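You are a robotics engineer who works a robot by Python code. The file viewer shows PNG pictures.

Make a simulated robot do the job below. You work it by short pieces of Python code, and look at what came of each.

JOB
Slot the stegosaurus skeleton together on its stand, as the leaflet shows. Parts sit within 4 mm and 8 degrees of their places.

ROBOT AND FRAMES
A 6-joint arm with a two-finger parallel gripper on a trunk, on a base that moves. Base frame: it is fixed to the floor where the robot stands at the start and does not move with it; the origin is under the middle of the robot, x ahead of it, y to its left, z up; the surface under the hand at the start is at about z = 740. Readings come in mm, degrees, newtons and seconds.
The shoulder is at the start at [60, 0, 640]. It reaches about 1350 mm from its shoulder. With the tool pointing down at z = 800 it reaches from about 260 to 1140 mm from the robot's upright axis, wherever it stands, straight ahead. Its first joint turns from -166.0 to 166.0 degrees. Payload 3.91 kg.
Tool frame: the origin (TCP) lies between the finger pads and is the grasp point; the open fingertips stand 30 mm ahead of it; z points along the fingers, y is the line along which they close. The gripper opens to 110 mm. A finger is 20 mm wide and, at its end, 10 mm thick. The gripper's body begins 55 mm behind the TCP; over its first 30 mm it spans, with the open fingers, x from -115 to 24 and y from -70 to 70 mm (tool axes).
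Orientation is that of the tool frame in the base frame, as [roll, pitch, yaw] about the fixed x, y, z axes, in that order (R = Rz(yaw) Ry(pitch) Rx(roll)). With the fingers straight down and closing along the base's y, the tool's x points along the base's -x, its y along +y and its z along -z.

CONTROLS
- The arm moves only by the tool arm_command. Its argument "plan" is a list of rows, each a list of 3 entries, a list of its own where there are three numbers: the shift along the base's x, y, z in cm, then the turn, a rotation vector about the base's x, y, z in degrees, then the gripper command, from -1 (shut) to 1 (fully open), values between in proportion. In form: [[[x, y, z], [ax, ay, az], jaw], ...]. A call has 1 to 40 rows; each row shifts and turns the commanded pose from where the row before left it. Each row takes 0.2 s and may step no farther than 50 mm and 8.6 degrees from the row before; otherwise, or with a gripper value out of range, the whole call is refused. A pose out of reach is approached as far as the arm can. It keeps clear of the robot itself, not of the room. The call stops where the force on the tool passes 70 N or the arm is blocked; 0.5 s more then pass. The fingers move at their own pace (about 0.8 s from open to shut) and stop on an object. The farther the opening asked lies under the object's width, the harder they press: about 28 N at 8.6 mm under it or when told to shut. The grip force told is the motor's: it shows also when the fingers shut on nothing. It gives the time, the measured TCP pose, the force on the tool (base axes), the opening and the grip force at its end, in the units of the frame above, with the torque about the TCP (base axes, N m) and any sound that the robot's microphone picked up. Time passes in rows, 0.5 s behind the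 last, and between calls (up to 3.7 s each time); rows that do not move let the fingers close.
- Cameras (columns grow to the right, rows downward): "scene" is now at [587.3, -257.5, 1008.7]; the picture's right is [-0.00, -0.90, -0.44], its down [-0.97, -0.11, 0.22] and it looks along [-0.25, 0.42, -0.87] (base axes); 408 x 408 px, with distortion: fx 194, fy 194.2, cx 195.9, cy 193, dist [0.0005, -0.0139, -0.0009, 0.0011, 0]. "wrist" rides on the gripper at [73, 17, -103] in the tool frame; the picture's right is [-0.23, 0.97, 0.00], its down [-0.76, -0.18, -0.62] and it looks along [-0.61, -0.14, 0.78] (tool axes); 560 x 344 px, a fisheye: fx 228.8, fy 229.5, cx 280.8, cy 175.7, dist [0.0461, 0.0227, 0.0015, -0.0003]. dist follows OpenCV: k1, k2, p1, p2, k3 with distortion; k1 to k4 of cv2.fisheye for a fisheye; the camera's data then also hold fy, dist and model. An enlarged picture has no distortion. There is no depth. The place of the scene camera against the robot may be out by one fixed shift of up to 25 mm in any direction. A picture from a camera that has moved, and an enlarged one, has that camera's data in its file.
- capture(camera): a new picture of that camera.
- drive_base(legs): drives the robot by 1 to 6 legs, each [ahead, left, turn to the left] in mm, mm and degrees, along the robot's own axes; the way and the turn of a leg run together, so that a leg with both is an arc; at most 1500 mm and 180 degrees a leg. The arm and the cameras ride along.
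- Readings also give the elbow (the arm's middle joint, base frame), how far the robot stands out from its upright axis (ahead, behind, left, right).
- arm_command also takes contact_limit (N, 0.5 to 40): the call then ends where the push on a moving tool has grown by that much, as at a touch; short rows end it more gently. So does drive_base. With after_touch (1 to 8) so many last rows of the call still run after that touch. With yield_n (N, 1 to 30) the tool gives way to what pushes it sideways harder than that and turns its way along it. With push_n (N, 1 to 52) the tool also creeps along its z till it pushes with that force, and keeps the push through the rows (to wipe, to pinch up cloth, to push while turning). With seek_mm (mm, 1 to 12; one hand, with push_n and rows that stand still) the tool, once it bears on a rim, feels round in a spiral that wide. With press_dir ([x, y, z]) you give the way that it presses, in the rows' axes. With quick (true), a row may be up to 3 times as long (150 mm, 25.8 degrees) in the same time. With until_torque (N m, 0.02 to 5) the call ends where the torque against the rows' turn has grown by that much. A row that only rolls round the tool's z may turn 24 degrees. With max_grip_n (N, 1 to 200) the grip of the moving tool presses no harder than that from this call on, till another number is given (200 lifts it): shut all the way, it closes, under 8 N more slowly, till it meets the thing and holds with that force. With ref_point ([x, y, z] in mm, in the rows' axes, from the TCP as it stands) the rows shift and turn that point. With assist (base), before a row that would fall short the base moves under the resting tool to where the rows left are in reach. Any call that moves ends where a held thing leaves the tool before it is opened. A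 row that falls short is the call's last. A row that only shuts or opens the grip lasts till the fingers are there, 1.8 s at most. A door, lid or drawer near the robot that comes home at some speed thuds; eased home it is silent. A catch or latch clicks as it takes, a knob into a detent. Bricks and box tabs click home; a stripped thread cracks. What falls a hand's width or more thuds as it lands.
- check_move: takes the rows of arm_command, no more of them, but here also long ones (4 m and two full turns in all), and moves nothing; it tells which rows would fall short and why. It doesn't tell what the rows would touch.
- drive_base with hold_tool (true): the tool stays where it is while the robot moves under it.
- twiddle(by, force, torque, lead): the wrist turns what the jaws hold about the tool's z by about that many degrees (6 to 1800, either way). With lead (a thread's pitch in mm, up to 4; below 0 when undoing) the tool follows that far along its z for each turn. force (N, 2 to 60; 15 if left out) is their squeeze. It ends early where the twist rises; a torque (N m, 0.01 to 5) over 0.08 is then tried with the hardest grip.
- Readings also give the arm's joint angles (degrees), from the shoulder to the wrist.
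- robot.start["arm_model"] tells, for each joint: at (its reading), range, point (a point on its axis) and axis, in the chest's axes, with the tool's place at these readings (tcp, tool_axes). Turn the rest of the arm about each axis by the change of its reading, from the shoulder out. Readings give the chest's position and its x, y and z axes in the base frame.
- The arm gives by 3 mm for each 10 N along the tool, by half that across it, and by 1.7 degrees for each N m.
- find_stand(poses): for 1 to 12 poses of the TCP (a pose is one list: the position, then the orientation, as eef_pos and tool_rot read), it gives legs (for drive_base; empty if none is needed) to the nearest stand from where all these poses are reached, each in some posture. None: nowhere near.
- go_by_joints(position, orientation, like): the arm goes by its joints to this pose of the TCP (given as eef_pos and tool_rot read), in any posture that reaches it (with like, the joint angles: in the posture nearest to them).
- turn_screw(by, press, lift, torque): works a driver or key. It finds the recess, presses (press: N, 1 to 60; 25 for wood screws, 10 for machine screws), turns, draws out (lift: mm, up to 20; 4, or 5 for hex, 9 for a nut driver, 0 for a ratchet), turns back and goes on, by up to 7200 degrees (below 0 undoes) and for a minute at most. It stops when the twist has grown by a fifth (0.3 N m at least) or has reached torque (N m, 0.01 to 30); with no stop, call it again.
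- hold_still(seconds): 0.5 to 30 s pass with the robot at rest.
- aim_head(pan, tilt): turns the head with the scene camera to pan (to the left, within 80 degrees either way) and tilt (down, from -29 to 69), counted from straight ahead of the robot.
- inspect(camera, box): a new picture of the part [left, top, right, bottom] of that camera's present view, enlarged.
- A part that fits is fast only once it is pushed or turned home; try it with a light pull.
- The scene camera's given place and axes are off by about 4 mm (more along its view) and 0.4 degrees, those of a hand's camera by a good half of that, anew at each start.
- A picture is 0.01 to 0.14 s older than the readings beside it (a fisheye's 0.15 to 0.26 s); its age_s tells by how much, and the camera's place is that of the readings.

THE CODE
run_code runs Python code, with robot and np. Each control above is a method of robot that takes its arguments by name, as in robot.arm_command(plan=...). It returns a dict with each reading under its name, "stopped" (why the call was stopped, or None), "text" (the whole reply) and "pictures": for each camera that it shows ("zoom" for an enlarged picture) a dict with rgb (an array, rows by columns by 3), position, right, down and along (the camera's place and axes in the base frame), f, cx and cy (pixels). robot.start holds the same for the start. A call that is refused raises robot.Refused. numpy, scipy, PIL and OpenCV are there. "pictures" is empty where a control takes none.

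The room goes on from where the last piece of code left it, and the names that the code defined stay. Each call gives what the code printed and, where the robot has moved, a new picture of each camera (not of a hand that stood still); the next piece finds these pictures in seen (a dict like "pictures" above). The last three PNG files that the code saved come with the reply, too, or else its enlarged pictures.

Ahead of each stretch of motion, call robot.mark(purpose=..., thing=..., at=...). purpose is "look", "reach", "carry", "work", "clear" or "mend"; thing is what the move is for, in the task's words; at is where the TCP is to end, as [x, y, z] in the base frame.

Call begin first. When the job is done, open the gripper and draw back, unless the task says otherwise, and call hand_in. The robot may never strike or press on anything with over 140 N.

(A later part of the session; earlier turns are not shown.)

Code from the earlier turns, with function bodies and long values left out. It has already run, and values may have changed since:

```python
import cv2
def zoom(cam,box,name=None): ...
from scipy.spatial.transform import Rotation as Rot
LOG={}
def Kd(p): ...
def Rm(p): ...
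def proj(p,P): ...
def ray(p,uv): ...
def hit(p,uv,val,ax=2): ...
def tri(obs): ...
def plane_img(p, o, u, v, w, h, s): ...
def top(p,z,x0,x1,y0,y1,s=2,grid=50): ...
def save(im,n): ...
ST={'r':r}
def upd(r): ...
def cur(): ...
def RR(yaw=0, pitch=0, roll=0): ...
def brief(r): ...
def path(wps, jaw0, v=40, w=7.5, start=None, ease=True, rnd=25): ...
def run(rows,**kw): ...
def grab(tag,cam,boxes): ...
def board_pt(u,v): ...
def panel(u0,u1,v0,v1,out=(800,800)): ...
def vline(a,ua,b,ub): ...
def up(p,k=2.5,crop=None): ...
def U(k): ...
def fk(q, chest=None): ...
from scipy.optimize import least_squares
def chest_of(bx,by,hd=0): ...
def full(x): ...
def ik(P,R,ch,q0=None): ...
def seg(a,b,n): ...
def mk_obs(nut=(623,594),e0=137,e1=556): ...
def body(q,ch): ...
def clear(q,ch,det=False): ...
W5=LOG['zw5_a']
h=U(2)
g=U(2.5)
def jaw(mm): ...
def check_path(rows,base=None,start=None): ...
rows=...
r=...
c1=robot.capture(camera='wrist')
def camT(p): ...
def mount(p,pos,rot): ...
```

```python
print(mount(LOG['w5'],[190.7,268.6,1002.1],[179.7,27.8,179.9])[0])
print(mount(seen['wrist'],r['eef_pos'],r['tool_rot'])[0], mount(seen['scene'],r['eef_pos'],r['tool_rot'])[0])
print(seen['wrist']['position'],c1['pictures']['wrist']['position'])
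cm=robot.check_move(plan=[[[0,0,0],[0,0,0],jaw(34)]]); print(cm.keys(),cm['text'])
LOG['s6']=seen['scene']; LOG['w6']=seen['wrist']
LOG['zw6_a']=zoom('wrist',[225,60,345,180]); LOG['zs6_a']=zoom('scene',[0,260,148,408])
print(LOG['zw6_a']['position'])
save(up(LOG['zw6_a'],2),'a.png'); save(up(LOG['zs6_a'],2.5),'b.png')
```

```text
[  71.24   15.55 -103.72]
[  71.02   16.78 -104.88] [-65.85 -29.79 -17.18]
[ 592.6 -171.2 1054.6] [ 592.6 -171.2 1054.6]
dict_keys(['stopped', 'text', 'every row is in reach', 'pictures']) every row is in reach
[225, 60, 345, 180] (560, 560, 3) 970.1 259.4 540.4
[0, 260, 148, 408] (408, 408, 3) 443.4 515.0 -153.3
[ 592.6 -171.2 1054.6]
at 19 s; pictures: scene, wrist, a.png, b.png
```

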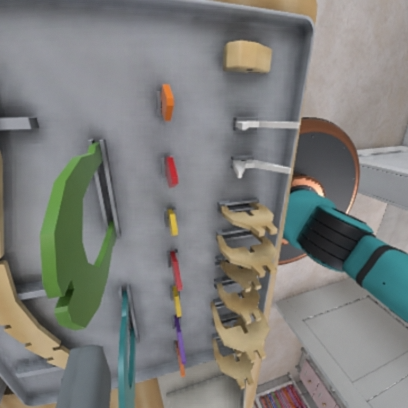

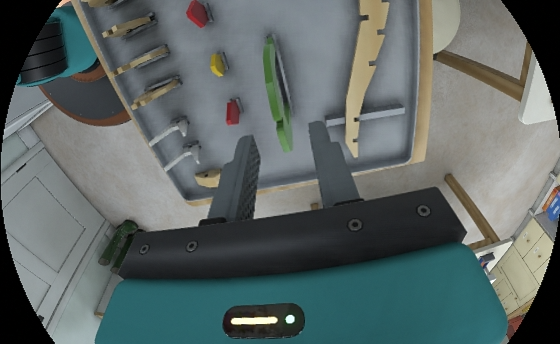

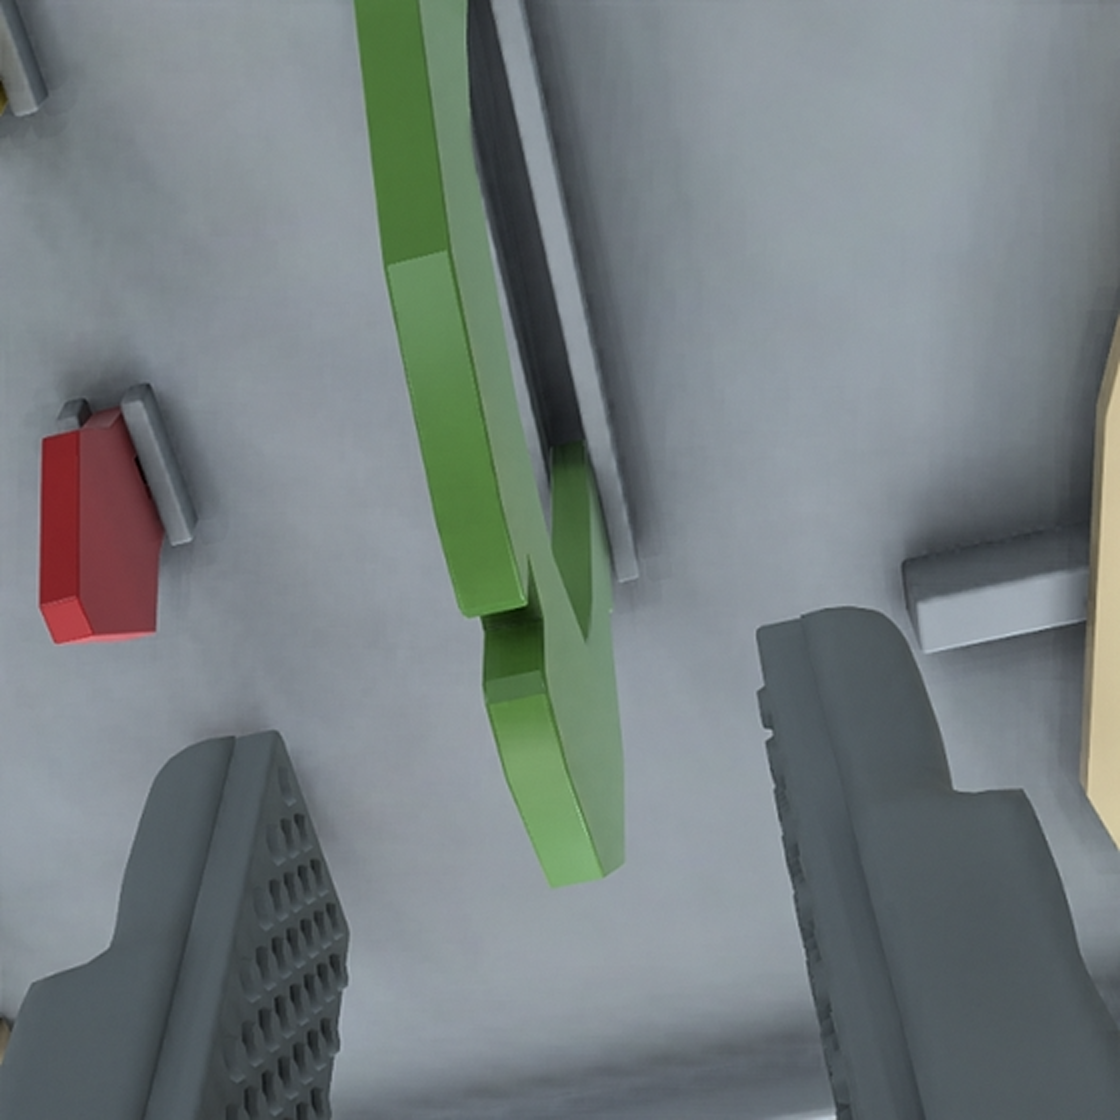

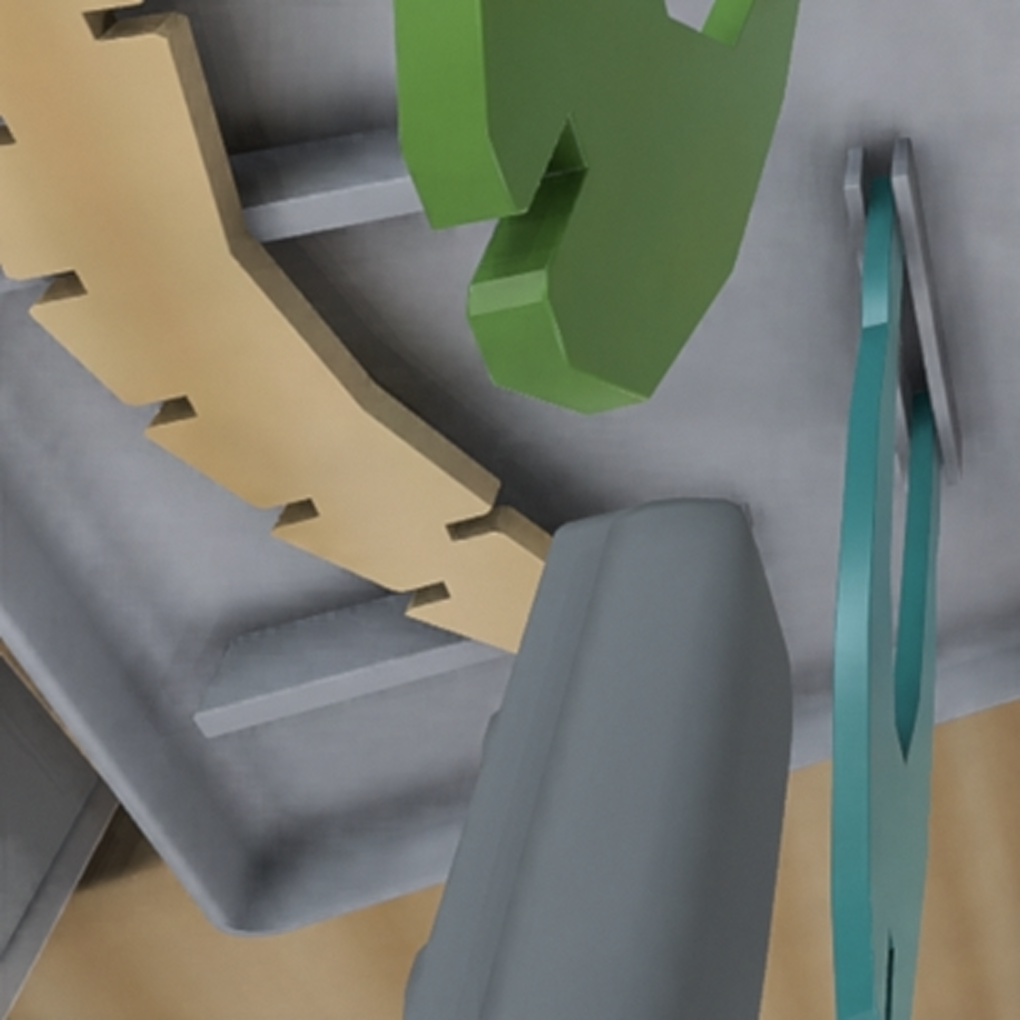

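```python
import time
class View:
    def __init__(s,cam,raw):
        s.cam=cam; s.raw=raw; s.tiles=[]; s.c0=np.array(raw['position'],float); s.R0=Rm(raw); s.c=s.c0.copy(); s.R=s.R0.copy()
    def add(s,box):
        z=robot.inspect(camera=s.cam,box=[int(round(b)) for b in box])['pictures']['zoom']
        s.tiles.append(z); s.tiles.sort(key=lambda t:t['f']); return z
    def around(s,P,half):
        # enlarged tile round a point, half in raw pixels
        q=dict(s.raw); q['position']=s.c; q['right'],q['down'],q['along']=s.R
        u,v=proj(q,P); H,W=s.raw['rgb'].shape[:2]
        u=np.clip(u,half,W-half); v=np.clip(v,half,H-half)
        return s.add([u-half,v-half,u+half,v+half])
    def sample(s,D):
        # D: directions in the base frame (...,3)
        sh=D.shape[:-1]; Q=D.reshape(-1,3)@s.R.T; D0=Q@s.R0
        n=len(Q); w=1024; pad=(-n)%w
        def rm(img,uv):
            uv=np.vstack([np.nan_to_num(uv,nan=-9),np.zeros((pad,2))]).astype(np.float32).reshape(-1,w,2)
            return cv2.remap(img,uv[...,0],uv[...,1],cv2.INTER_CUBIC).reshape(-1,3)[:n]
        out=rm(s.raw['rgb'],proj(s.raw,s.c0+100*D0)); res=np.full(n,float(s.raw['f']))
        for t in s.tiles:
            uv=proj(t,np.array(t['position'])+100*D0); H,W=t['rgb'].shape[:2]
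            ok=(uv[:,0]>1)&(uv[:,0]<W-2)&(uv[:,1]>1)&(uv[:,1]<H-2)
            if ok.any(): out[ok]=rm(t['rgb'],uv)[ok]; res[ok]=t['f']
        s.res=res.reshape(sh)
        return out.reshape(sh+(3,))
    def crop(s,P,mm,n=500,upv=None,h=None):
        a=np.array(P,float)-s.c; d=np.linalg.norm(a); a/=d
        dn=-np.array(upv,float) if upv is not None else s.R[1]
        rt=np.cross(dn,a); rt/=np.linalg.norm(rt); dn=np.cross(a,rt); f=n*d/mm; h=h or n
        I,J=np.meshgrid(np.arange(n)-(n-1)/2,np.arange(h)-(h-1)/2)
        rgb=s.sample(a+I[...,None]*rt/f+J[...,None]*dn/f)
        return dict(rgb=rgb,position=s.c.copy(),right=rt,down=dn,along=a,f=f,cx=(n-1)/2,cy=(h-1)/2,view=s,Rv=s.R.copy())
    def plane(s,o,u,v,w,h,k):
        I,J=np.meshgrid(np.arange(int(w*k)),np.arange(int(h*k)))
        return s.sample(np.array(o,float)+I[...,None]*np.array(u,float)/k+J[...,None]*np.array(v,float)/k-s.c)
V={}
t0=time.time()
vs=View('scene',seen['scene']); vw=View('wrist',seen['wrist'])
for x in (0,96,192):
    for y in (0,100,200,300): vs.add([x,y,x+108,y+108])
for x in (90,190,290):
    for y in (0,100): vw.add([x,y,x+112,y+112])
V['s6'],V['w6']=vs,vw
print(time.time()-t0,[round(t['f']) for t in vs.tiles],[round(t['f']) for t in vw.tiles], vw.tiles[0]['along'],vw.raw['along'])
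a=vs.plane([800,140,742],[0,-1,0],[-1,0,0],600,480,1.6); b=vw.plane([800,140,742],[0,-1,0],[-1,0,0],600,480,1.6)
save(np.hstack([a,b]),'a.png'); save(np.zeros((8,8,3),np.uint8),'b.png'); save(np.zeros((8,8,3),np.uint8),'c.png')
```

```text
13.85610580444336 [573, 636, 679, 681, 690, 700, 705, 708, 727, 728, 729, 732] [612, 775, 782, 823, 1009, 1066] [-0.16 -0.6  -0.78] [-0.16 -0.6  -0.78]
at 19 s; pictures: a.png, b.png, c.png
```

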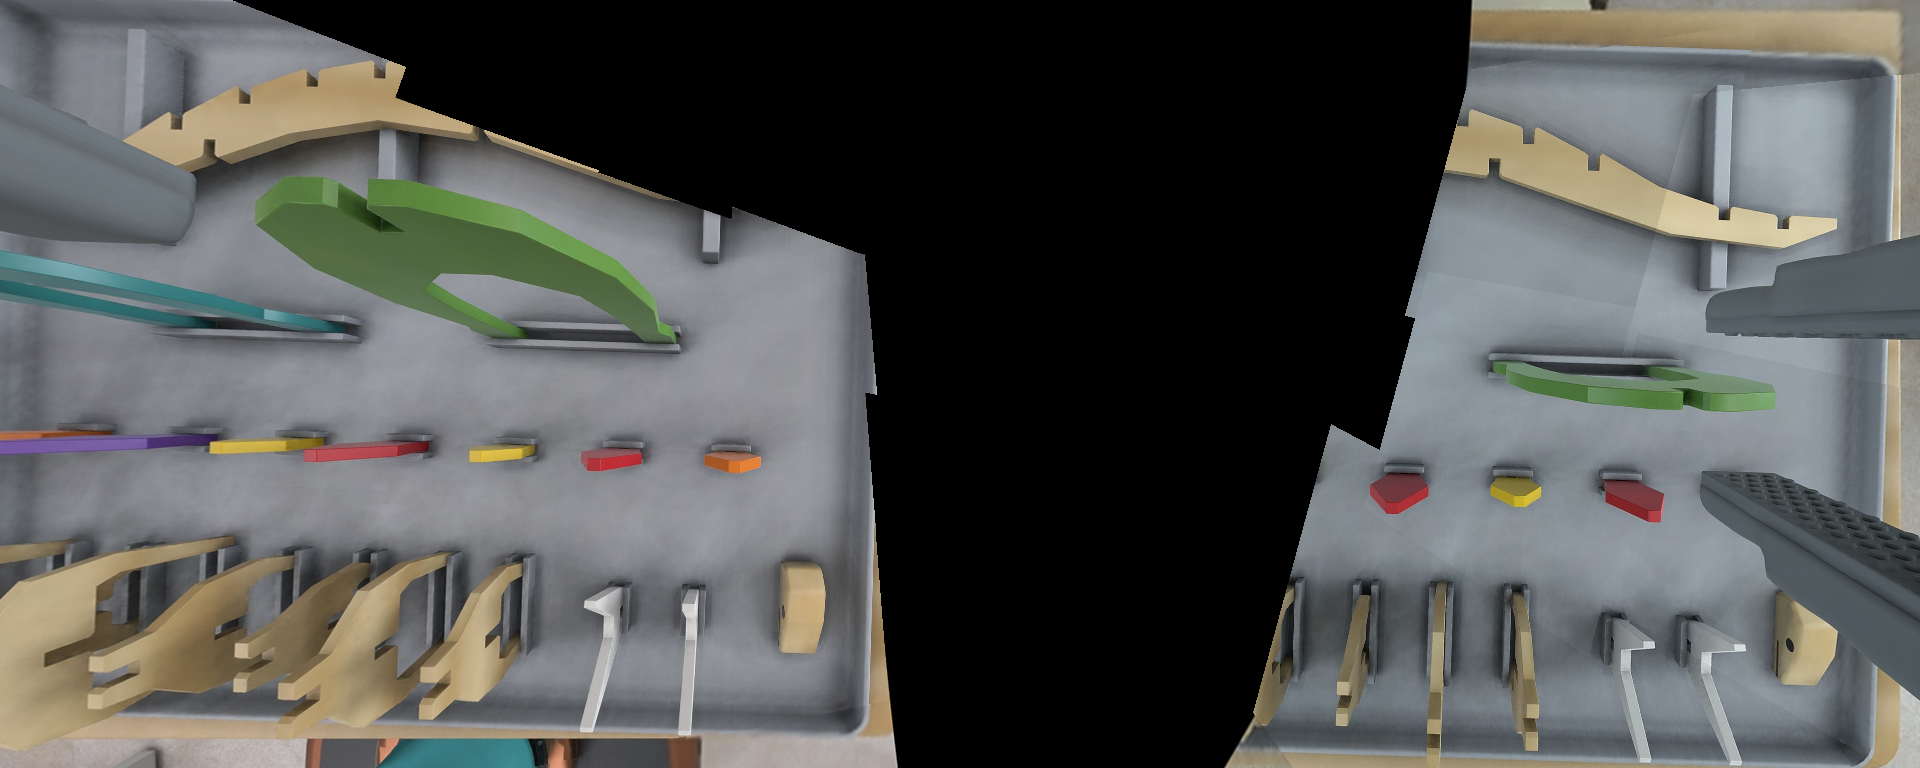

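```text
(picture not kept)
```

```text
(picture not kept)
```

```python
def oray(v,uv,dx=0):
    P=np.array([800-uv[1]/1.6,140-(uv[0]-dx)/1.6,742.]); d=P-v.c; return d/np.linalg.norm(d)
pairs=[((703,262),(1700,289)),((586,731),(1645,761)),((685,735),(1735,764)),((586,605),(1653,645)),((428,718),(1531,749)),((328,178),(1678,409)),((473,461),(1522,505)),((587,470),(1656,520))]
pr=[(oray(vs,a),oray(vw,b,960)) for a,b in pairs]
def tri_r(obs):
    A=np.zeros((3,3)); b=np.zeros(3)
    for c,d in obs:
        M=np.eye(3)-np.outer(d,d); A+=M; b+=M@c
    X=np.linalg.solve(A,b); return X,[ (X-c)-d*(d@(X-c)) for c,d in obs]
def f(x):
    o=[]
    for i,(a,b) in enumerate(pr):
        if i==5: continue
        X,e=tri_r([(vs.c0+x,a),(vw.c0,b)]); o+=list(e[0])
        if i==0: o.append((X[2]-758)*0.3)
    return np.r_[o,x*0.01]
s=least_squares(f,[-10,-21,0]); print(s.x,np.abs(s.fun).max())
vs.c=vs.c0+s.x
PT=[tri_r([(vs.c,a),(vw.c,b)])[0] for a,b in pr]; print(np.array(PT))
class Mont:
    def __init__(s,crops,cols,name='a.png'):
        s.cr=crops; s.cols=cols; s.h,s.w=crops[0]['rgb'].shape[:2]; s.name=name; s.save()
    def save(s,draw=None):
        rows=(len(s.cr)+s.cols-1)//s.cols; im=np.zeros((rows*s.h,s.cols*s.w,3),np.uint8)
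        for i,c in enumerate(s.cr):
            t=c['rgb'].copy()
            if draw: draw(t,c)
            t[0]=0; t[:,0]=0
            im[(i//s.cols)*s.h:(i//s.cols+1)*s.h,(i%s.cols)*s.w:(i%s.cols+1)*s.w]=t
        save(im,s.name)
    def ob(s,u,v):
        # observation: (view, direction in the camera's own axes)
        c=s.cr[int(v//s.h)*s.cols+int(u//s.w)]; d=ray(c,(u%s.w,v%s.h)); return c['view'],c['Rv']@d
def tri_o(obs,pr_=False):
    X,e=tri_r([(v.c,v.R.T@d) for v,d in obs]); return X,max(np.linalg.norm(k) for k in e)
ctr=[PT[0]+[0,-5,0],PT[1],PT[2],PT[3],PT[4]+[8,0,0],PT[7],PT[6],[573,-246,888],[575,-187,752]]
M=Mont([v.crop(P,30,300,upv=[1,0,0]) for P in ctr for v in (vs,vw)],6)
```

```text
[-14.26 -15.1    6.67] 0.16225361253988524
[[ 618.02 -314.77  758.01]
 [ 382.11 -262.96  809.27]
 [ 379.03 -308.07  807.64]
 [ 442.4  -264.82  814.55]
 [ 402.56 -204.5   826.6 ]
 [ 571.94 -241.03  900.08]
 [ 504.   -204.04  798.44]
 [ 502.56 -265.77  815.73]]
at 19 s; pictures: a.png
```

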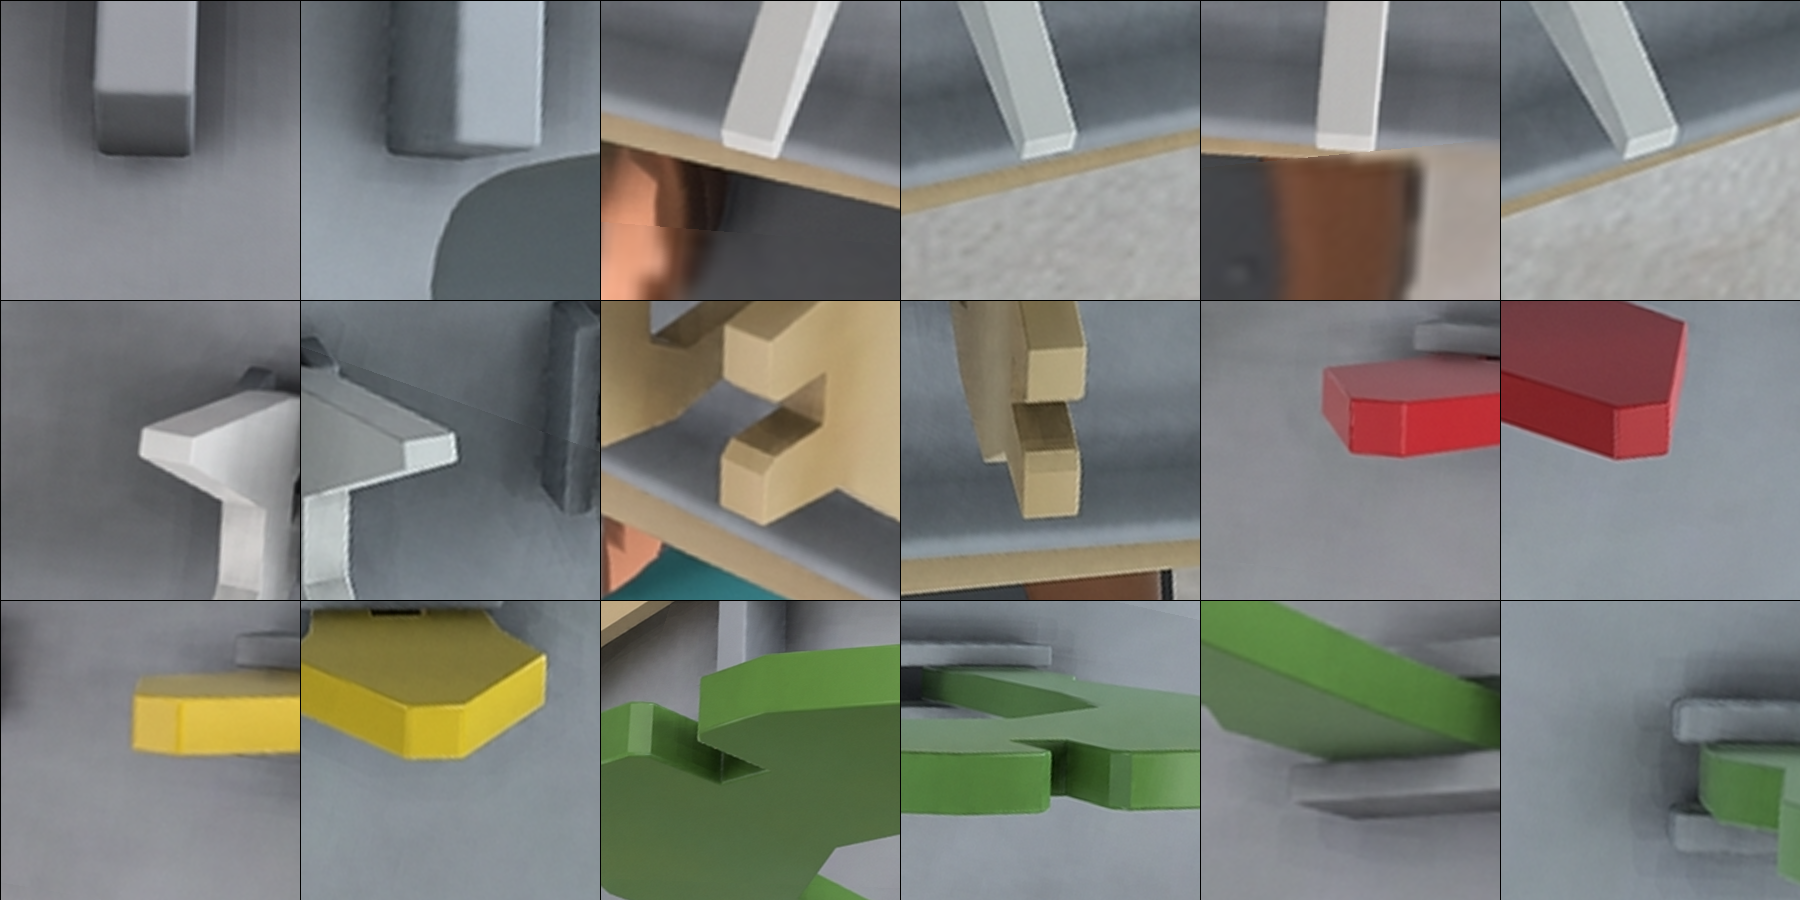

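```python
cp=[((97,92),(457,145)),((194,92),(541,146)),((101,154),(389,152)),((723,148),(1023,158)),((776,157),(1075,149)),((1317,148),(1626,159)),((1375,151),(1677,143)),
((144,431),(405,439)),((192,435),(454,434)),((191,464),(457,461)),((139,459),(407,471)),
((724,326),(1029,348)),((771,339),(1085,346)),((722,456),(1025,468)),((766,474),(1080,466)),((764,525),(1078,516)),((721,506),(1024,518)),
((1351,399),(1617,407)),((1402,402),(1669,403)),((1400,457),(1668,454)),((1350,452),(1617,459)),
((136,694),(407,707)),((180,697),(463,704)),((179,754),(463,758)),((133,750),(407,759)),((702,678),(1130,753)),((699,738),(1130,809))]
OBS6=[[M.ob(*a),M.ob(*b)] for a,b in cp]
c_init=vs.c.copy()
def setc(x): vs.c=c_init+x[:3]; vs.R=Rot.from_rotvec(x[3:6],degrees=True).as_matrix()@vs.R0
def f(x):
    setc(x); o=[]
    for ob in OBS6:
        X,e=tri_r([(v.c,v.R.T@d) for v,d in ob]); o+=list(e[0]/0.08)
    return np.r_[o,x[:3]/4,x[3:]/0.5]
s=least_squares(f,np.zeros(6),loss='soft_l1'); setc(s.x); print(s.x, vs.c-vs.c0)
for ob in OBS6: X,e=tri_o(ob); print(X,round(e,2),end=' | ')
# fingertips in the wrist picture, tool frame by nominal mount
z=LOG['zw6_a']; h=U(2)
RT=Rot.from_euler('xyz',r['tool_rot'],degrees=True).as_matrix()
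print(); print(mount(z,r['eef_pos'],r['tool_rot'])[1].T)
for uv in [(275,731),(757,627),(349,937)]:
    d=RT.T@ray(z,h(*uv)); c=np.array([73,17,-103.]); print(c+d*(30-c[2])/d[2], c+d*(np.sign(uv[0]-500)*17.6-c[1])/d[1])
```

```text
[-0.59  4.18  1.25 -0.16  0.23  0.13] [-14.85 -10.93   7.92]
[ 616.91 -311.23  776.71] 0.05 | [ 617.11 -320.29  776.38] 0.01 | [ 617.18 -311.28  761.62] 0.08 | [ 385.93 -258.34  814.36] 0.2 | [ 385.88 -263.73  814.31] 0.1 | [ 384.46 -301.84  814.18] 0.02 | [ 384.47 -307.46  814.26] 0.03 | [ 444.09 -260.25  814.14] 0.23 | [ 444.23 -265.32  814.49] 0.15 | [ 441.32 -265.44  815.01] 0.11 | [ 441.22 -260.04  815.18] 0.05 | [ 427.11 -201.76  832.  ] 0.21 | [ 427.16 -207.14  831.92] 0.14 | [ 412.44 -201.33  831.83] 0.2 | [ 412.34 -206.76  831.9 ] 0.03 | [ 406.24 -206.57  831.99] 0.11 | [ 406.39 -201.17  831.93] 0.03 | [ 507.67 -262.06  816.37] 0.02 | [ 507.57 -267.48  816.69] 0.03 | [ 502.16 -267.35  816.73] 0.04 | [ 502.31 -262.    816.49] 0.02 | [ 509.53 -199.57  800.67] 0.15 | [ 509.62 -205.06  801.03] 0.04 | [ 504.03 -205.05  801.14] 0.04 | [ 504.08 -199.48  800.95] 0.01 | [ 574.04 -247.78  902.4 ] 0.04 | [ 568.52 -247.67  902.4 ] 0.25 | 
[[-0.23  0.97 -0.  ]
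 [-0.76 -0.18 -0.62]
 [-0.61 -0.14  0.78]]
[  7.31 -17.47  30.  ] [  7.06 -17.6   30.5 ]
[ 7.39 19.83 30.  ] [ 59.07  17.6  -74.76]
[-12.32 -17.31  30.  ] [-13.03 -17.6   31.11]
at 19 s; pictures: none, as the robot has not moved
```

```python
def f(x):
    setc(x); o=[]; Xs=[]
    for ob in OBS6:
        X,e=tri_r([(v.c,v.R.T@d) for v,d in ob]); o+=list(e[0]/0.08); Xs.append(X)
    return np.r_[o,x[:3]/20,x[3:]/0.4,(Xs[2][2]-743)/0.3]
s=least_squares(f,np.zeros(6),loss='soft_l1'); setc(s.x); print(s.x, vs.c-vs.c0)
X6=np.array([tri_o(ob)[0] for ob in OBS6])
for ob in OBS6: X,e=tri_o(ob); print(X,round(e,2),end=' | ')
def dots(p,Ps,k=2,col=(255,0,255)):
    im=up(p,k)
    for u,v in proj(p,np.array(Ps)):
        if np.isfinite(u): cv2.circle(im,(int(round((u+.5)*k-.5)),int(round((v+.5)*k-.5))),2,col,-1)
    return im
save(np.vstack([dots(LOG['zw5_a'],X6,3)[800:1300,450:1350],dots(LOG['w0'],X6,4)[0:640,900:1800]]),'a.png')
```

```text
[-4.78 -5.08 -3.78 -0.17  0.23  0.13] [-19.04 -20.18   2.89]
[ 618.46 -320.11  759.06] 0.05 | [ 618.66 -329.76  758.72] 0.01 | [ 618.74 -320.18  743.01] 0.09 | [ 372.8  -263.88  799.1 ] 0.21 | [ 372.74 -269.6   799.04] 0.1 | [ 371.23 -310.14  798.9 ] 0.03 | [ 371.24 -316.12  798.99] 0.03 | [ 434.66 -265.91  798.87] 0.24 | [ 434.81 -271.3   799.23] 0.16 | [ 431.71 -271.43  799.79] 0.12 | [ 431.6  -265.68  799.97] 0.06 | [ 416.6  -203.7   817.85] 0.22 | [ 416.65 -209.42  817.77] 0.15 | [ 400.99 -203.24  817.68] 0.22 | [ 400.89 -209.02  817.75] 0.03 | [ 394.4  -208.82  817.85] 0.12 | [ 394.56 -203.07  817.78] 0.03 | [ 502.28 -267.83  801.24] 0.02 | [ 502.18 -273.59  801.58] 0.03 | [ 496.42 -273.46  801.63] 0.04 | [ 496.58 -267.77  801.37] 0.02 | [ 504.25 -201.37  784.53] 0.16 | [ 504.35 -207.21  784.91] 0.04 | [ 498.4  -207.2   785.03] 0.04 |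 [ 498.45 -201.28  784.83] 0.02 | [ 572.86 -252.64  892.75] 0.04 | [ 566.99 -252.52  892.74] 0.27 |
at 19 s; pictures: a.png
```

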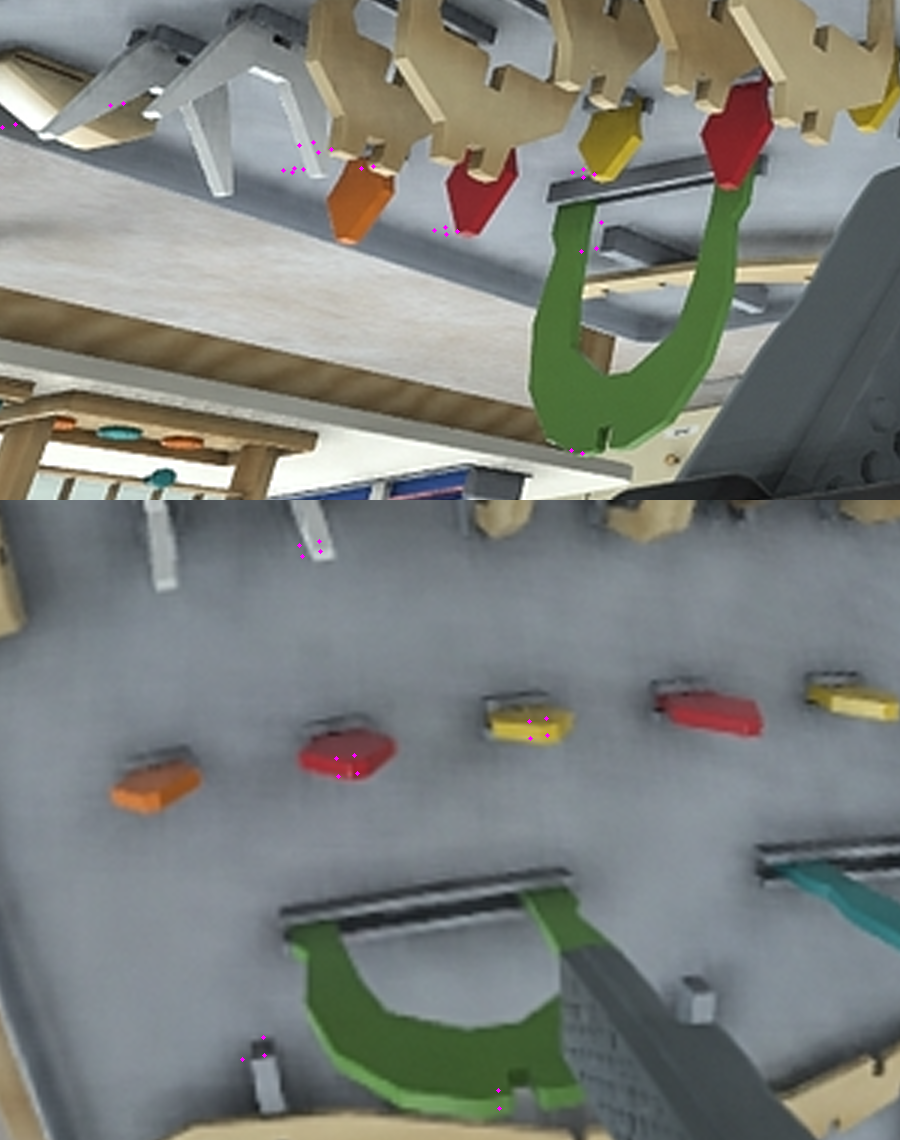

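```python
MW=np.array([73,15.8,-103.])
RMW=Rot.from_matrix(np.array([mount(p,[0,0,0],rot)[1] for p,rot in [(LOG['w0'],robot.start['tool_rot']),(LOG['w5'],[179.7,27.8,179.9]),(LOG['w6'],[-179.8,0.1,88.1])]]))
print((RMW*RMW.mean().inv()).as_rotvec(degrees=True)); RMW=RMW.mean().as_matrix()
def tool_of(vw):
    R=vw.R0.T@RMW.T; return vw.c0-R@MW,R
def hit_o(o,val,ax=2):
    v,d=o; d=v.R.T@d; return v.c+d*(val-v.c[ax])/d[ax]
print(tri_o([M.ob(1295,800),M.ob(1673,848)]))
for z in (750,752): print(z,hit_o(M.ob(1675,740),z),hit_o(M.ob(1673,815),z),hit_o(M.ob(1675,703),z),hit_o(M.ob(1673,848),z))
t6,R6=tool_of(vw); print(t6,Rot.from_matrix(R6).as_euler('xyz',degrees=True))
print('leg top in tool',R6.T@(np.array([570.05,-247.6,892.7])-t6))
HM_c=R6.T@(vs.c-t6); HM_R=vs.R@R6; print(HM_c)
# face of the leg seen from the head camera
ey=np.array([0.03,1,0])/np.hypot(.03,1)
o=np.array([567.1,-247.6,0])
save(np.hstack([vs.plane(o+70*ey+[0,0,900],-ey,[0,0,-1],140,165,5),vw.plane(o+[5.9,0,0]+70*ey+[0,0,900],-ey,[0,0,-1],140,165,5)]),'a.png')
```

```text
[[-0.06  0.08  0.06]
 [ 0.05 -0.06 -0.11]
 [ 0.01 -0.02  0.04]]
(array([ 565.32, -189.34,  753.07]), np.float64(0.12931120360068638))
750 [ 575.83 -189.68  750.  ] [ 568.26 -189.48  750.  ] [ 579.56 -189.67  750.  ] [ 564.92 -189.48  750.  ]
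752 [ 575.94 -189.55  752.  ] [ 568.42 -189.36  752.  ] [ 579.65 -189.55  752.  ] [ 565.1  -189.36  752.  ]
[ 573.94 -243.83  951.81] [-179.79    0.12   88.06]
leg top in tool [-3.78 -3.54 59.14]
[-84.71 -49.01 -18.01]
at 19 s; pictures: a.png
```

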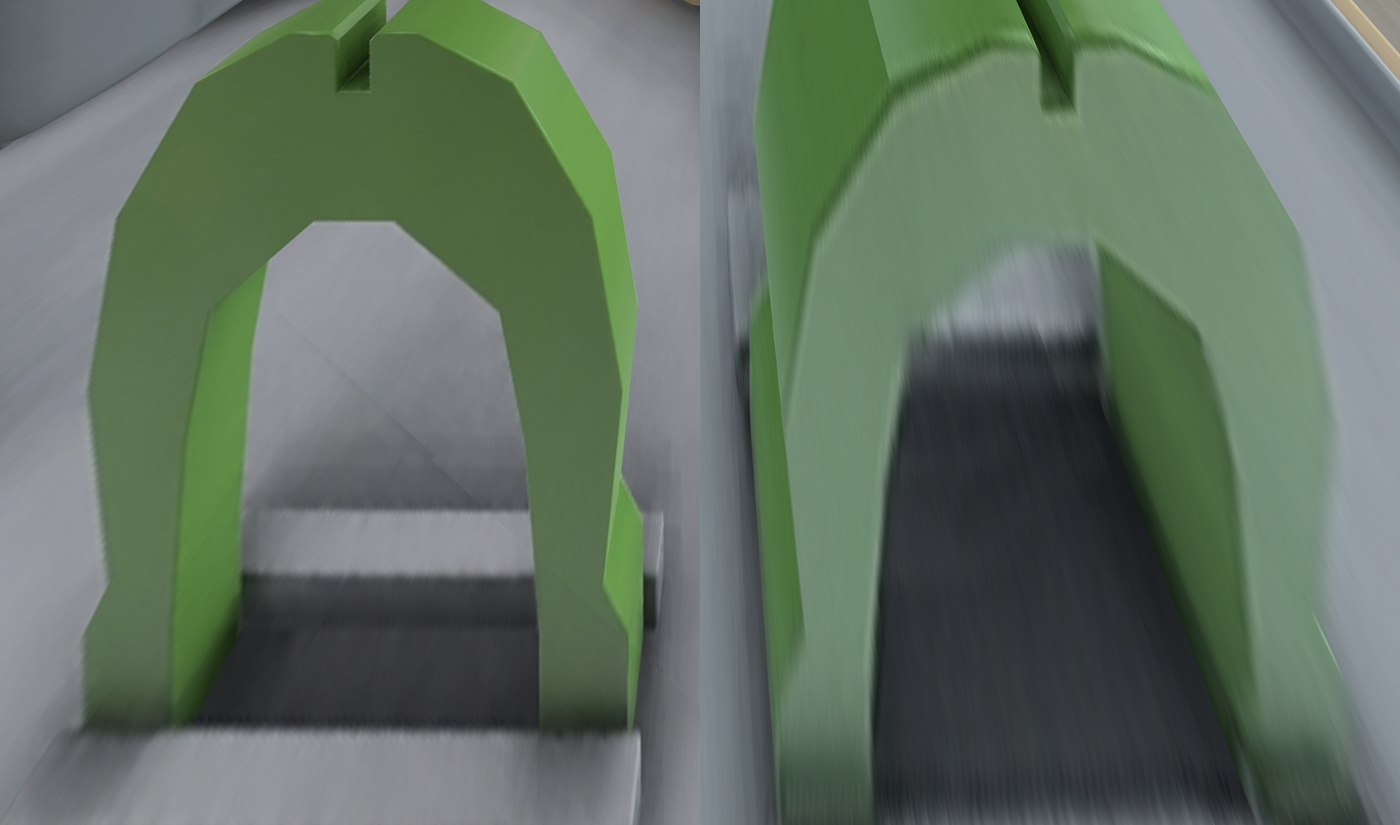

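```python
def rel(wps,j0,**kw):
    # waypoints given as shifts from the present pose (and a turn vector), for fine moves
    p,R=cur(); return path([(p+np.array(w[0],float),(Rot.from_rotvec(w[2],degrees=True) if len(w)>2 else Rot.identity())*R,w[1]) for w in wps],j0,**kw)
Z3=[0,0,0]
robot.mark(purpose='reach',thing='green leg',at=[569.5,-246,893])
d=np.array([570.3,-248.2,895])-t6
rows=rel([([d[0],d[1],-22],jaw(26),[0,0,0.2]),(d,jaw(22),[0,0,0.2])],jaw(34),v=25)+[[Z3,Z3,-1]]
r=run(rows)
```

```text
{'stopped': None, 'clock': 21.1, 'eef_pos': [568.8, -249.4, 896.1], 'tool_rot': [-179.8, 0.3, 88.1], 'wrist_force': [1.2, -0.6, 0.7], 'moment': [-0.04, -0.15, 0.03], 'width': 5.7, 'grip_force': 28.1, 'joint angles': [26.0, -1.6, 0.0, 110.3, -0.4, 71.1, 66.0]}
  >> ["joints allow a turn about the tool's z of: [100.0, -230.0]"]
at 21 s; pictures: scene, wrist
```

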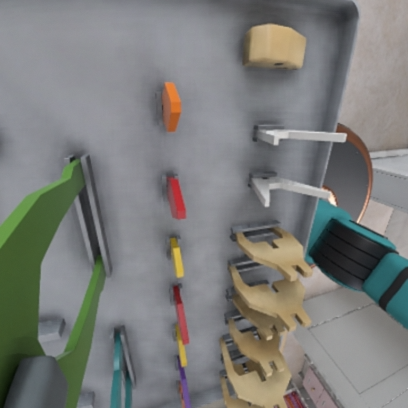

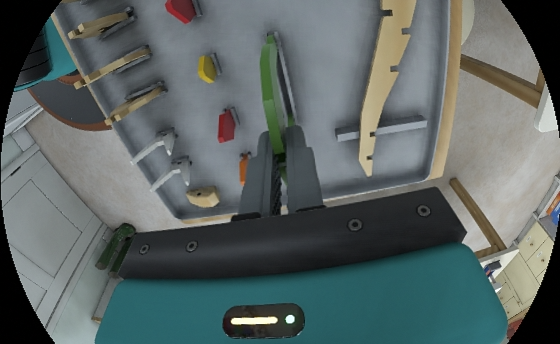

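```python
def views(tag):
    vw=View('wrist',seen['wrist']); vs=View('scene',seen['scene'])
    t,R=tool_of(vw); vs.c=t+R@HM_c; vs.R=HM_R@R.T
    V['s%s'%tag],V['w%s'%tag]=vs,vw; vw.t,vw.Rt=t,R; vs.t,vs.Rt=t,R; vw.rd=ST['r']
    print('tool by camera',t,Rot.from_matrix(R).as_euler('xyz',degrees=True),'reading',ST['r']['eef_pos'],'head offset',vs.c-vs.c0)
    return vs,vw,t,R
vs7,vw7,t7,R7=views(7)
for P in X6[[0,3,5,7,11,17,21]]:
    if np.all(np.abs(proj(vs7.raw,P-(vs7.c-vs7.c0))-204)<200): vs7.around(P,34)
    vw7.around(P,47)
cr=[v.crop(P,30,300,upv=[1,0,0]) for P in X6[[3,5,7,11,17,21]] for v in (vs7,vw7)]
M7=Mont(cr,6)
def drawpts(Ps):
    def d(im,c):
        for u,v in proj(c,np.array(Ps)):
            if np.isfinite(u) and abs(u)<5000 and abs(v)<5000: cv2.circle(im,(int(round(u*8)),int(round(v*8))),14,(255,0,255),-1,cv2.LINE_AA,3)
    return d
M7.save(drawpts(X6))
```

```text
tool by camera [ 572.27 -248.79  896.57] [-179.91    0.35   88.23] reading [568.8, -249.4, 896.1] head offset [-15.59 -19.74   2.77]
at 21 s; pictures: a.png
```

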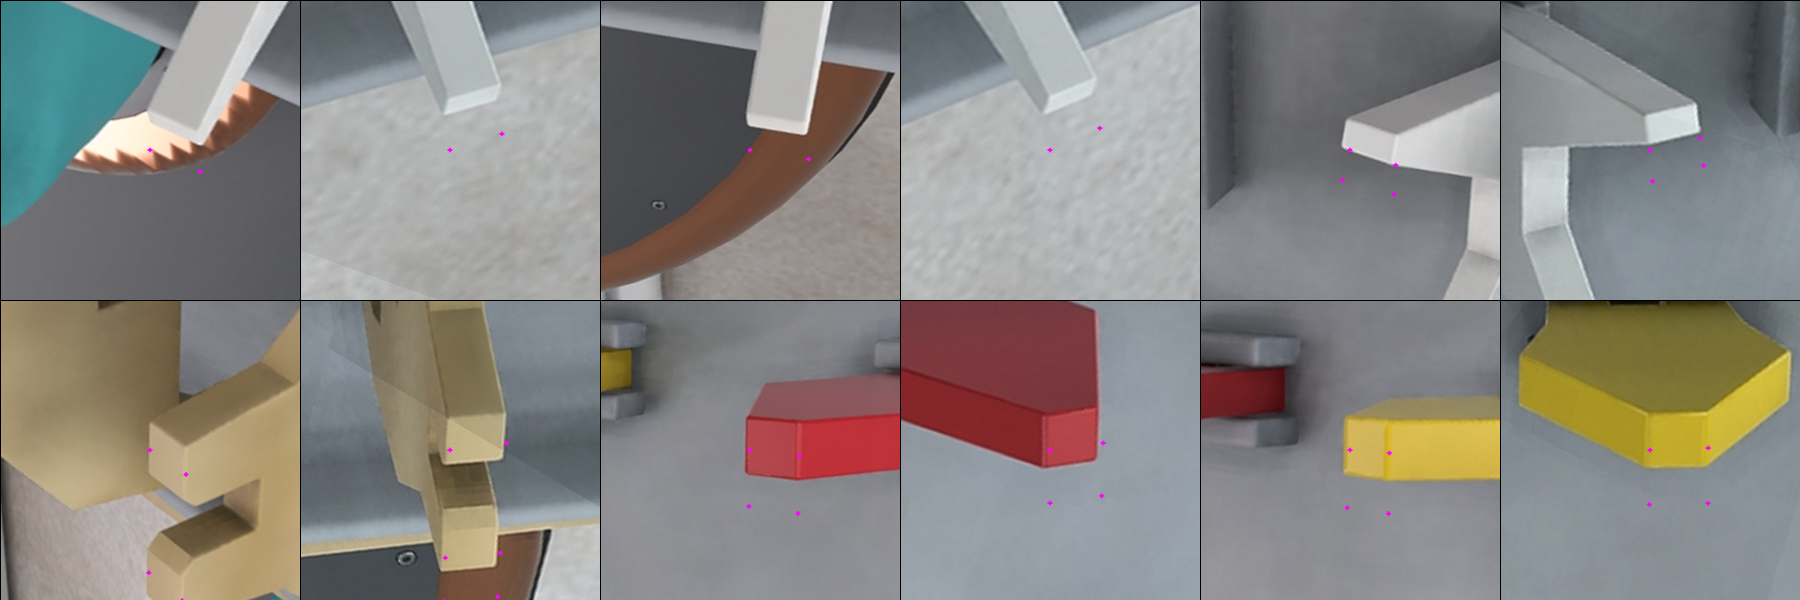

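```python
c7={3:((149,120),(446,114)),4:((200,144),(499,99)),5:((747,124),(1047,113)),6:((806,134),(1096,93)),7:((1347,118),(1646,114)),8:((1396,133),(1697,102)),9:((1394,163),(1700,131)),10:((1342,148),(1648,145)),
11:((150,423),(446,416)),12:((185,446),(504,411)),17:((748,418),(1045,412)),18:((799,423),(1097,406)),19:((798,479),(1097,460)),20:((746,473),(1045,467)),21:((1346,417),(1647,413)),22:((1389,421),(1707,411)),23:((1388,481),(1707,467)),24:((1344,474),(1647,467))}
OB67=[list(o) for o in OBS6]
for k,(a,b) in c7.items(): OB67[k]+=[M7.ob(*a),M7.ob(*b)]
def setrig(vs_,vw_,t,R,hc=None,hR=None):
    hc=HM_c if hc is None else hc; hR=HM_R if hR is None else hR
    vw_.c=t+R@MW; vw_.R=RMW.T@R.T; vs_.c=t+R@hc; vs_.R=hR@R.T
    vs_.t=vw_.t=t; vs_.Rt=vw_.Rt=R
rv=lambda x:Rot.from_rotvec(x,degrees=True).as_matrix()
def f(x):
    hc=HM_c+x[:3]; hR=rv(x[3:6])@HM_R
    setrig(vs,vw,t6,R6,hc,hR); setrig(vs7,vw7,t7+x[6:9],rv(x[9:12])@R7,hc,hR); o=[]; Xs=[]
    for ob in OB67:
        X,e=tri_r([(v.c,v.R.T@d) for v,d in ob]); o+=list(np.ravel(e)/0.1); Xs.append(X)
    return np.r_[o,x[:3]/20,x[3:6]/0.4,x[6:9]/5,x[9:]/0.3,(Xs[2][2]-743)/0.3]
s=least_squares(f,np.zeros(12),loss='soft_l1'); print(s.x,np.sqrt(np.mean(s.fun**2))); f(s.x)
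print('vision shift',vw7.t-t6,'head given',vs7.c0-vs.c0,'head vision',vs7.c-vs.c,'wrist given',vw7.c0-vw.c0,'wrist vision',vw7.c-vw.c)
for v in (vs,vs7,vw7): print(Rot.from_matrix(v.R.T@v.R0).as_rotvec(degrees=True))
print([round(tri_o(o)[1],2) for o in OB67])
```

```text
[ 0.18  0.73  0.51  0.14 -0.14 -0.2  -3.4  -0.12  0.45 -0.11  0.15 -0.08] 1.0259240070339366
vision shift [ -5.07  -5.09 -54.8 ] head given [ -4.9  -5.5 -54.9] head vision [ -4.92  -5.07 -54.28] wrist given [ -2.1  -4.5 -55.5] wrist vision [ -5.12  -4.46 -55.24]
[-0.05 -0.05 -0.08]
[-0.18 -0.03 -0.03]
[-0.11  0.15 -0.08]
[np.float64(0.16), np.float64(0.25), np.float64(0.32), np.float64(0.28), np.float64(0.24), np.float64(0.29), np.float64(0.2), np.float64(0.18), np.float64(0.29), np.float64(0.24), np.float64(0.11), np.float64(0.3), np.float64(0.39), np.float64(0.05), np.float64(0.13), np.float64(0.27), np.float64(0.12), np.float64(0.22), np.float64(0.23), np.float64(0.14), np.float64(0.18), np.float64(0.36), np.float64(0.26), np.float64(0.24), np.float64(0.19), np.float64(0.26), np.float64(0.03)]
at 21 s; pictures: none, as the robot has not moved
```

```python
HM_c=HM_c+s.x[:3]; HM_R=rv(s.x[3:6])@HM_R
X6=np.array([tri_o(o)[0] for o in OB67])
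SOFF=((vs.c-vs.c0)+(vs7.c-vs7.c0))/2; print(SOFF,HM_c)
p,R=cur()
robot.mark(purpose='carry',thing='green leg',at=[794,459,895])
rows=path([(p+[0,0,45],R,-1),([600,-130,1065],RR(-72),-1),([650,140,1060],RR(-30),-1),([780,420,1020],RR(-4),-1),([794,459,950],RR(-3.5),-1)],-1,rnd=70)
if check_path(rows)>20: r=run(rows)
```

```text
[-18.32 -19.81   2.69] [-84.52 -48.28 -17.51]
24 rows; min clearance ((20, 'head', 'wall'), 0, [651.0, 128.0, 1059.0]) max ik err 0 end q [-32.  28.   0.  66.  -0.  86.  36.]
at 21 s; pictures: none, as the robot has not moved
```

```python
rows=path([(p+[0,0,45],R,-1),([585,-130,1065],RR(-72),-1),([615,160,1065],RR(-35),-1),([780,420,1020],RR(-4),-1),([794,459,950],RR(-3.5),-1)],-1,rnd=70)
if check_path(rows)>30: r=run(rows)
```

```text
25 rows; min clearance ((57, 'head', 'wall'), 0, [622.0, 157.0, 1063.0]) max ik err 0 end q [-32.  28.   0.  66.  -0.  86.  36.]
{'stopped': None, 'clock': 27.1, 'eef_pos': [792.4, 462.5, 947.4], 'tool_rot': [180.0, -0.3, 176.5], 'wrist_force': [0.5, 0.7, 0.2], 'moment': [0.01, 0.01, -0.01], 'width': 5.9, 'grip_force': 28.1, 'joint angles': [-32.3, 27.2, 0.0, 66.3, 0.2, 86.3, 35.6]}
  >> ["joints allow a turn about the tool's z of: [130.0, -200.0]"]
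at 27 s; pictures: scene, wrist
```

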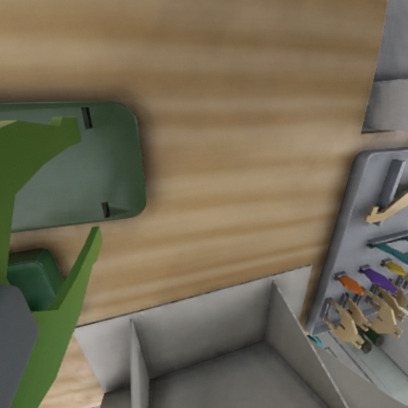

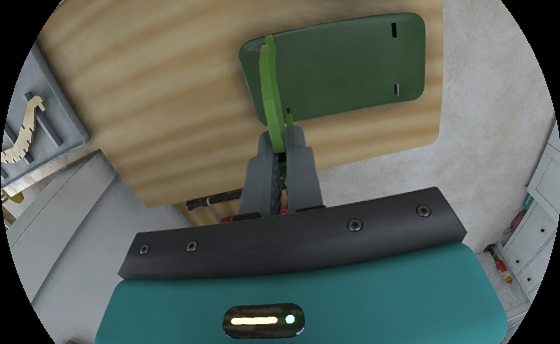

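```python
def views(tag,quiet=False):
    vw=View('wrist',seen['wrist']); vs=View('scene',seen['scene'])
    R=vs.R0.T@HM_R0; t=vs.c0+SOFF-R@HM_c
    setrig(vs,vw,t,R); V['s%s'%tag],V['w%s'%tag]=vs,vw; vw.rd=ST['r']
    if not quiet: print('tool',t,Rot.from_matrix(R).as_euler('xyz',degrees=True),'reading-tool',np.array(ST['r']['eef_pos'])-t,'wristgiven-mine',vw.c0-vw.c,Rot.from_matrix(vw.R.T@vw.R0).as_rotvec(degrees=True))
    return vs,vw,t,R
HM_R0=Rot.from_matrix(np.array([V['s6'].R0@V['s6'].Rt,V['s7'].R0@V['s7'].Rt])).mean().as_matrix()
vs,vw,t,R=views(8)
for b in ([50,90,118,158],[70,180,138,248],[0,90,150,240],[0,240,150,390],[260,120,408,268]): vs.add(b)
for b in ([235,20,329,114],[240,70,334,164],[350,10,444,104],[330,60,424,154]): vw.add(b)
save(np.hstack([vs.plane([900,700,760],[0,-1,0],[-1,0,0],300,200,3),vw.plane([900,700,760],[0,-1,0],[-1,0,0],300,200,3)]),'a.png')
```

```text
tool [755.41 461.9  950.74] [-179.98   -0.19  176.6 ] reading-tool [36.99  0.6  -3.34] wristgiven-mine [37.88  0.78 -1.08] [-0.03 -0.07  0.06]
at 27 s; pictures: a.png
```

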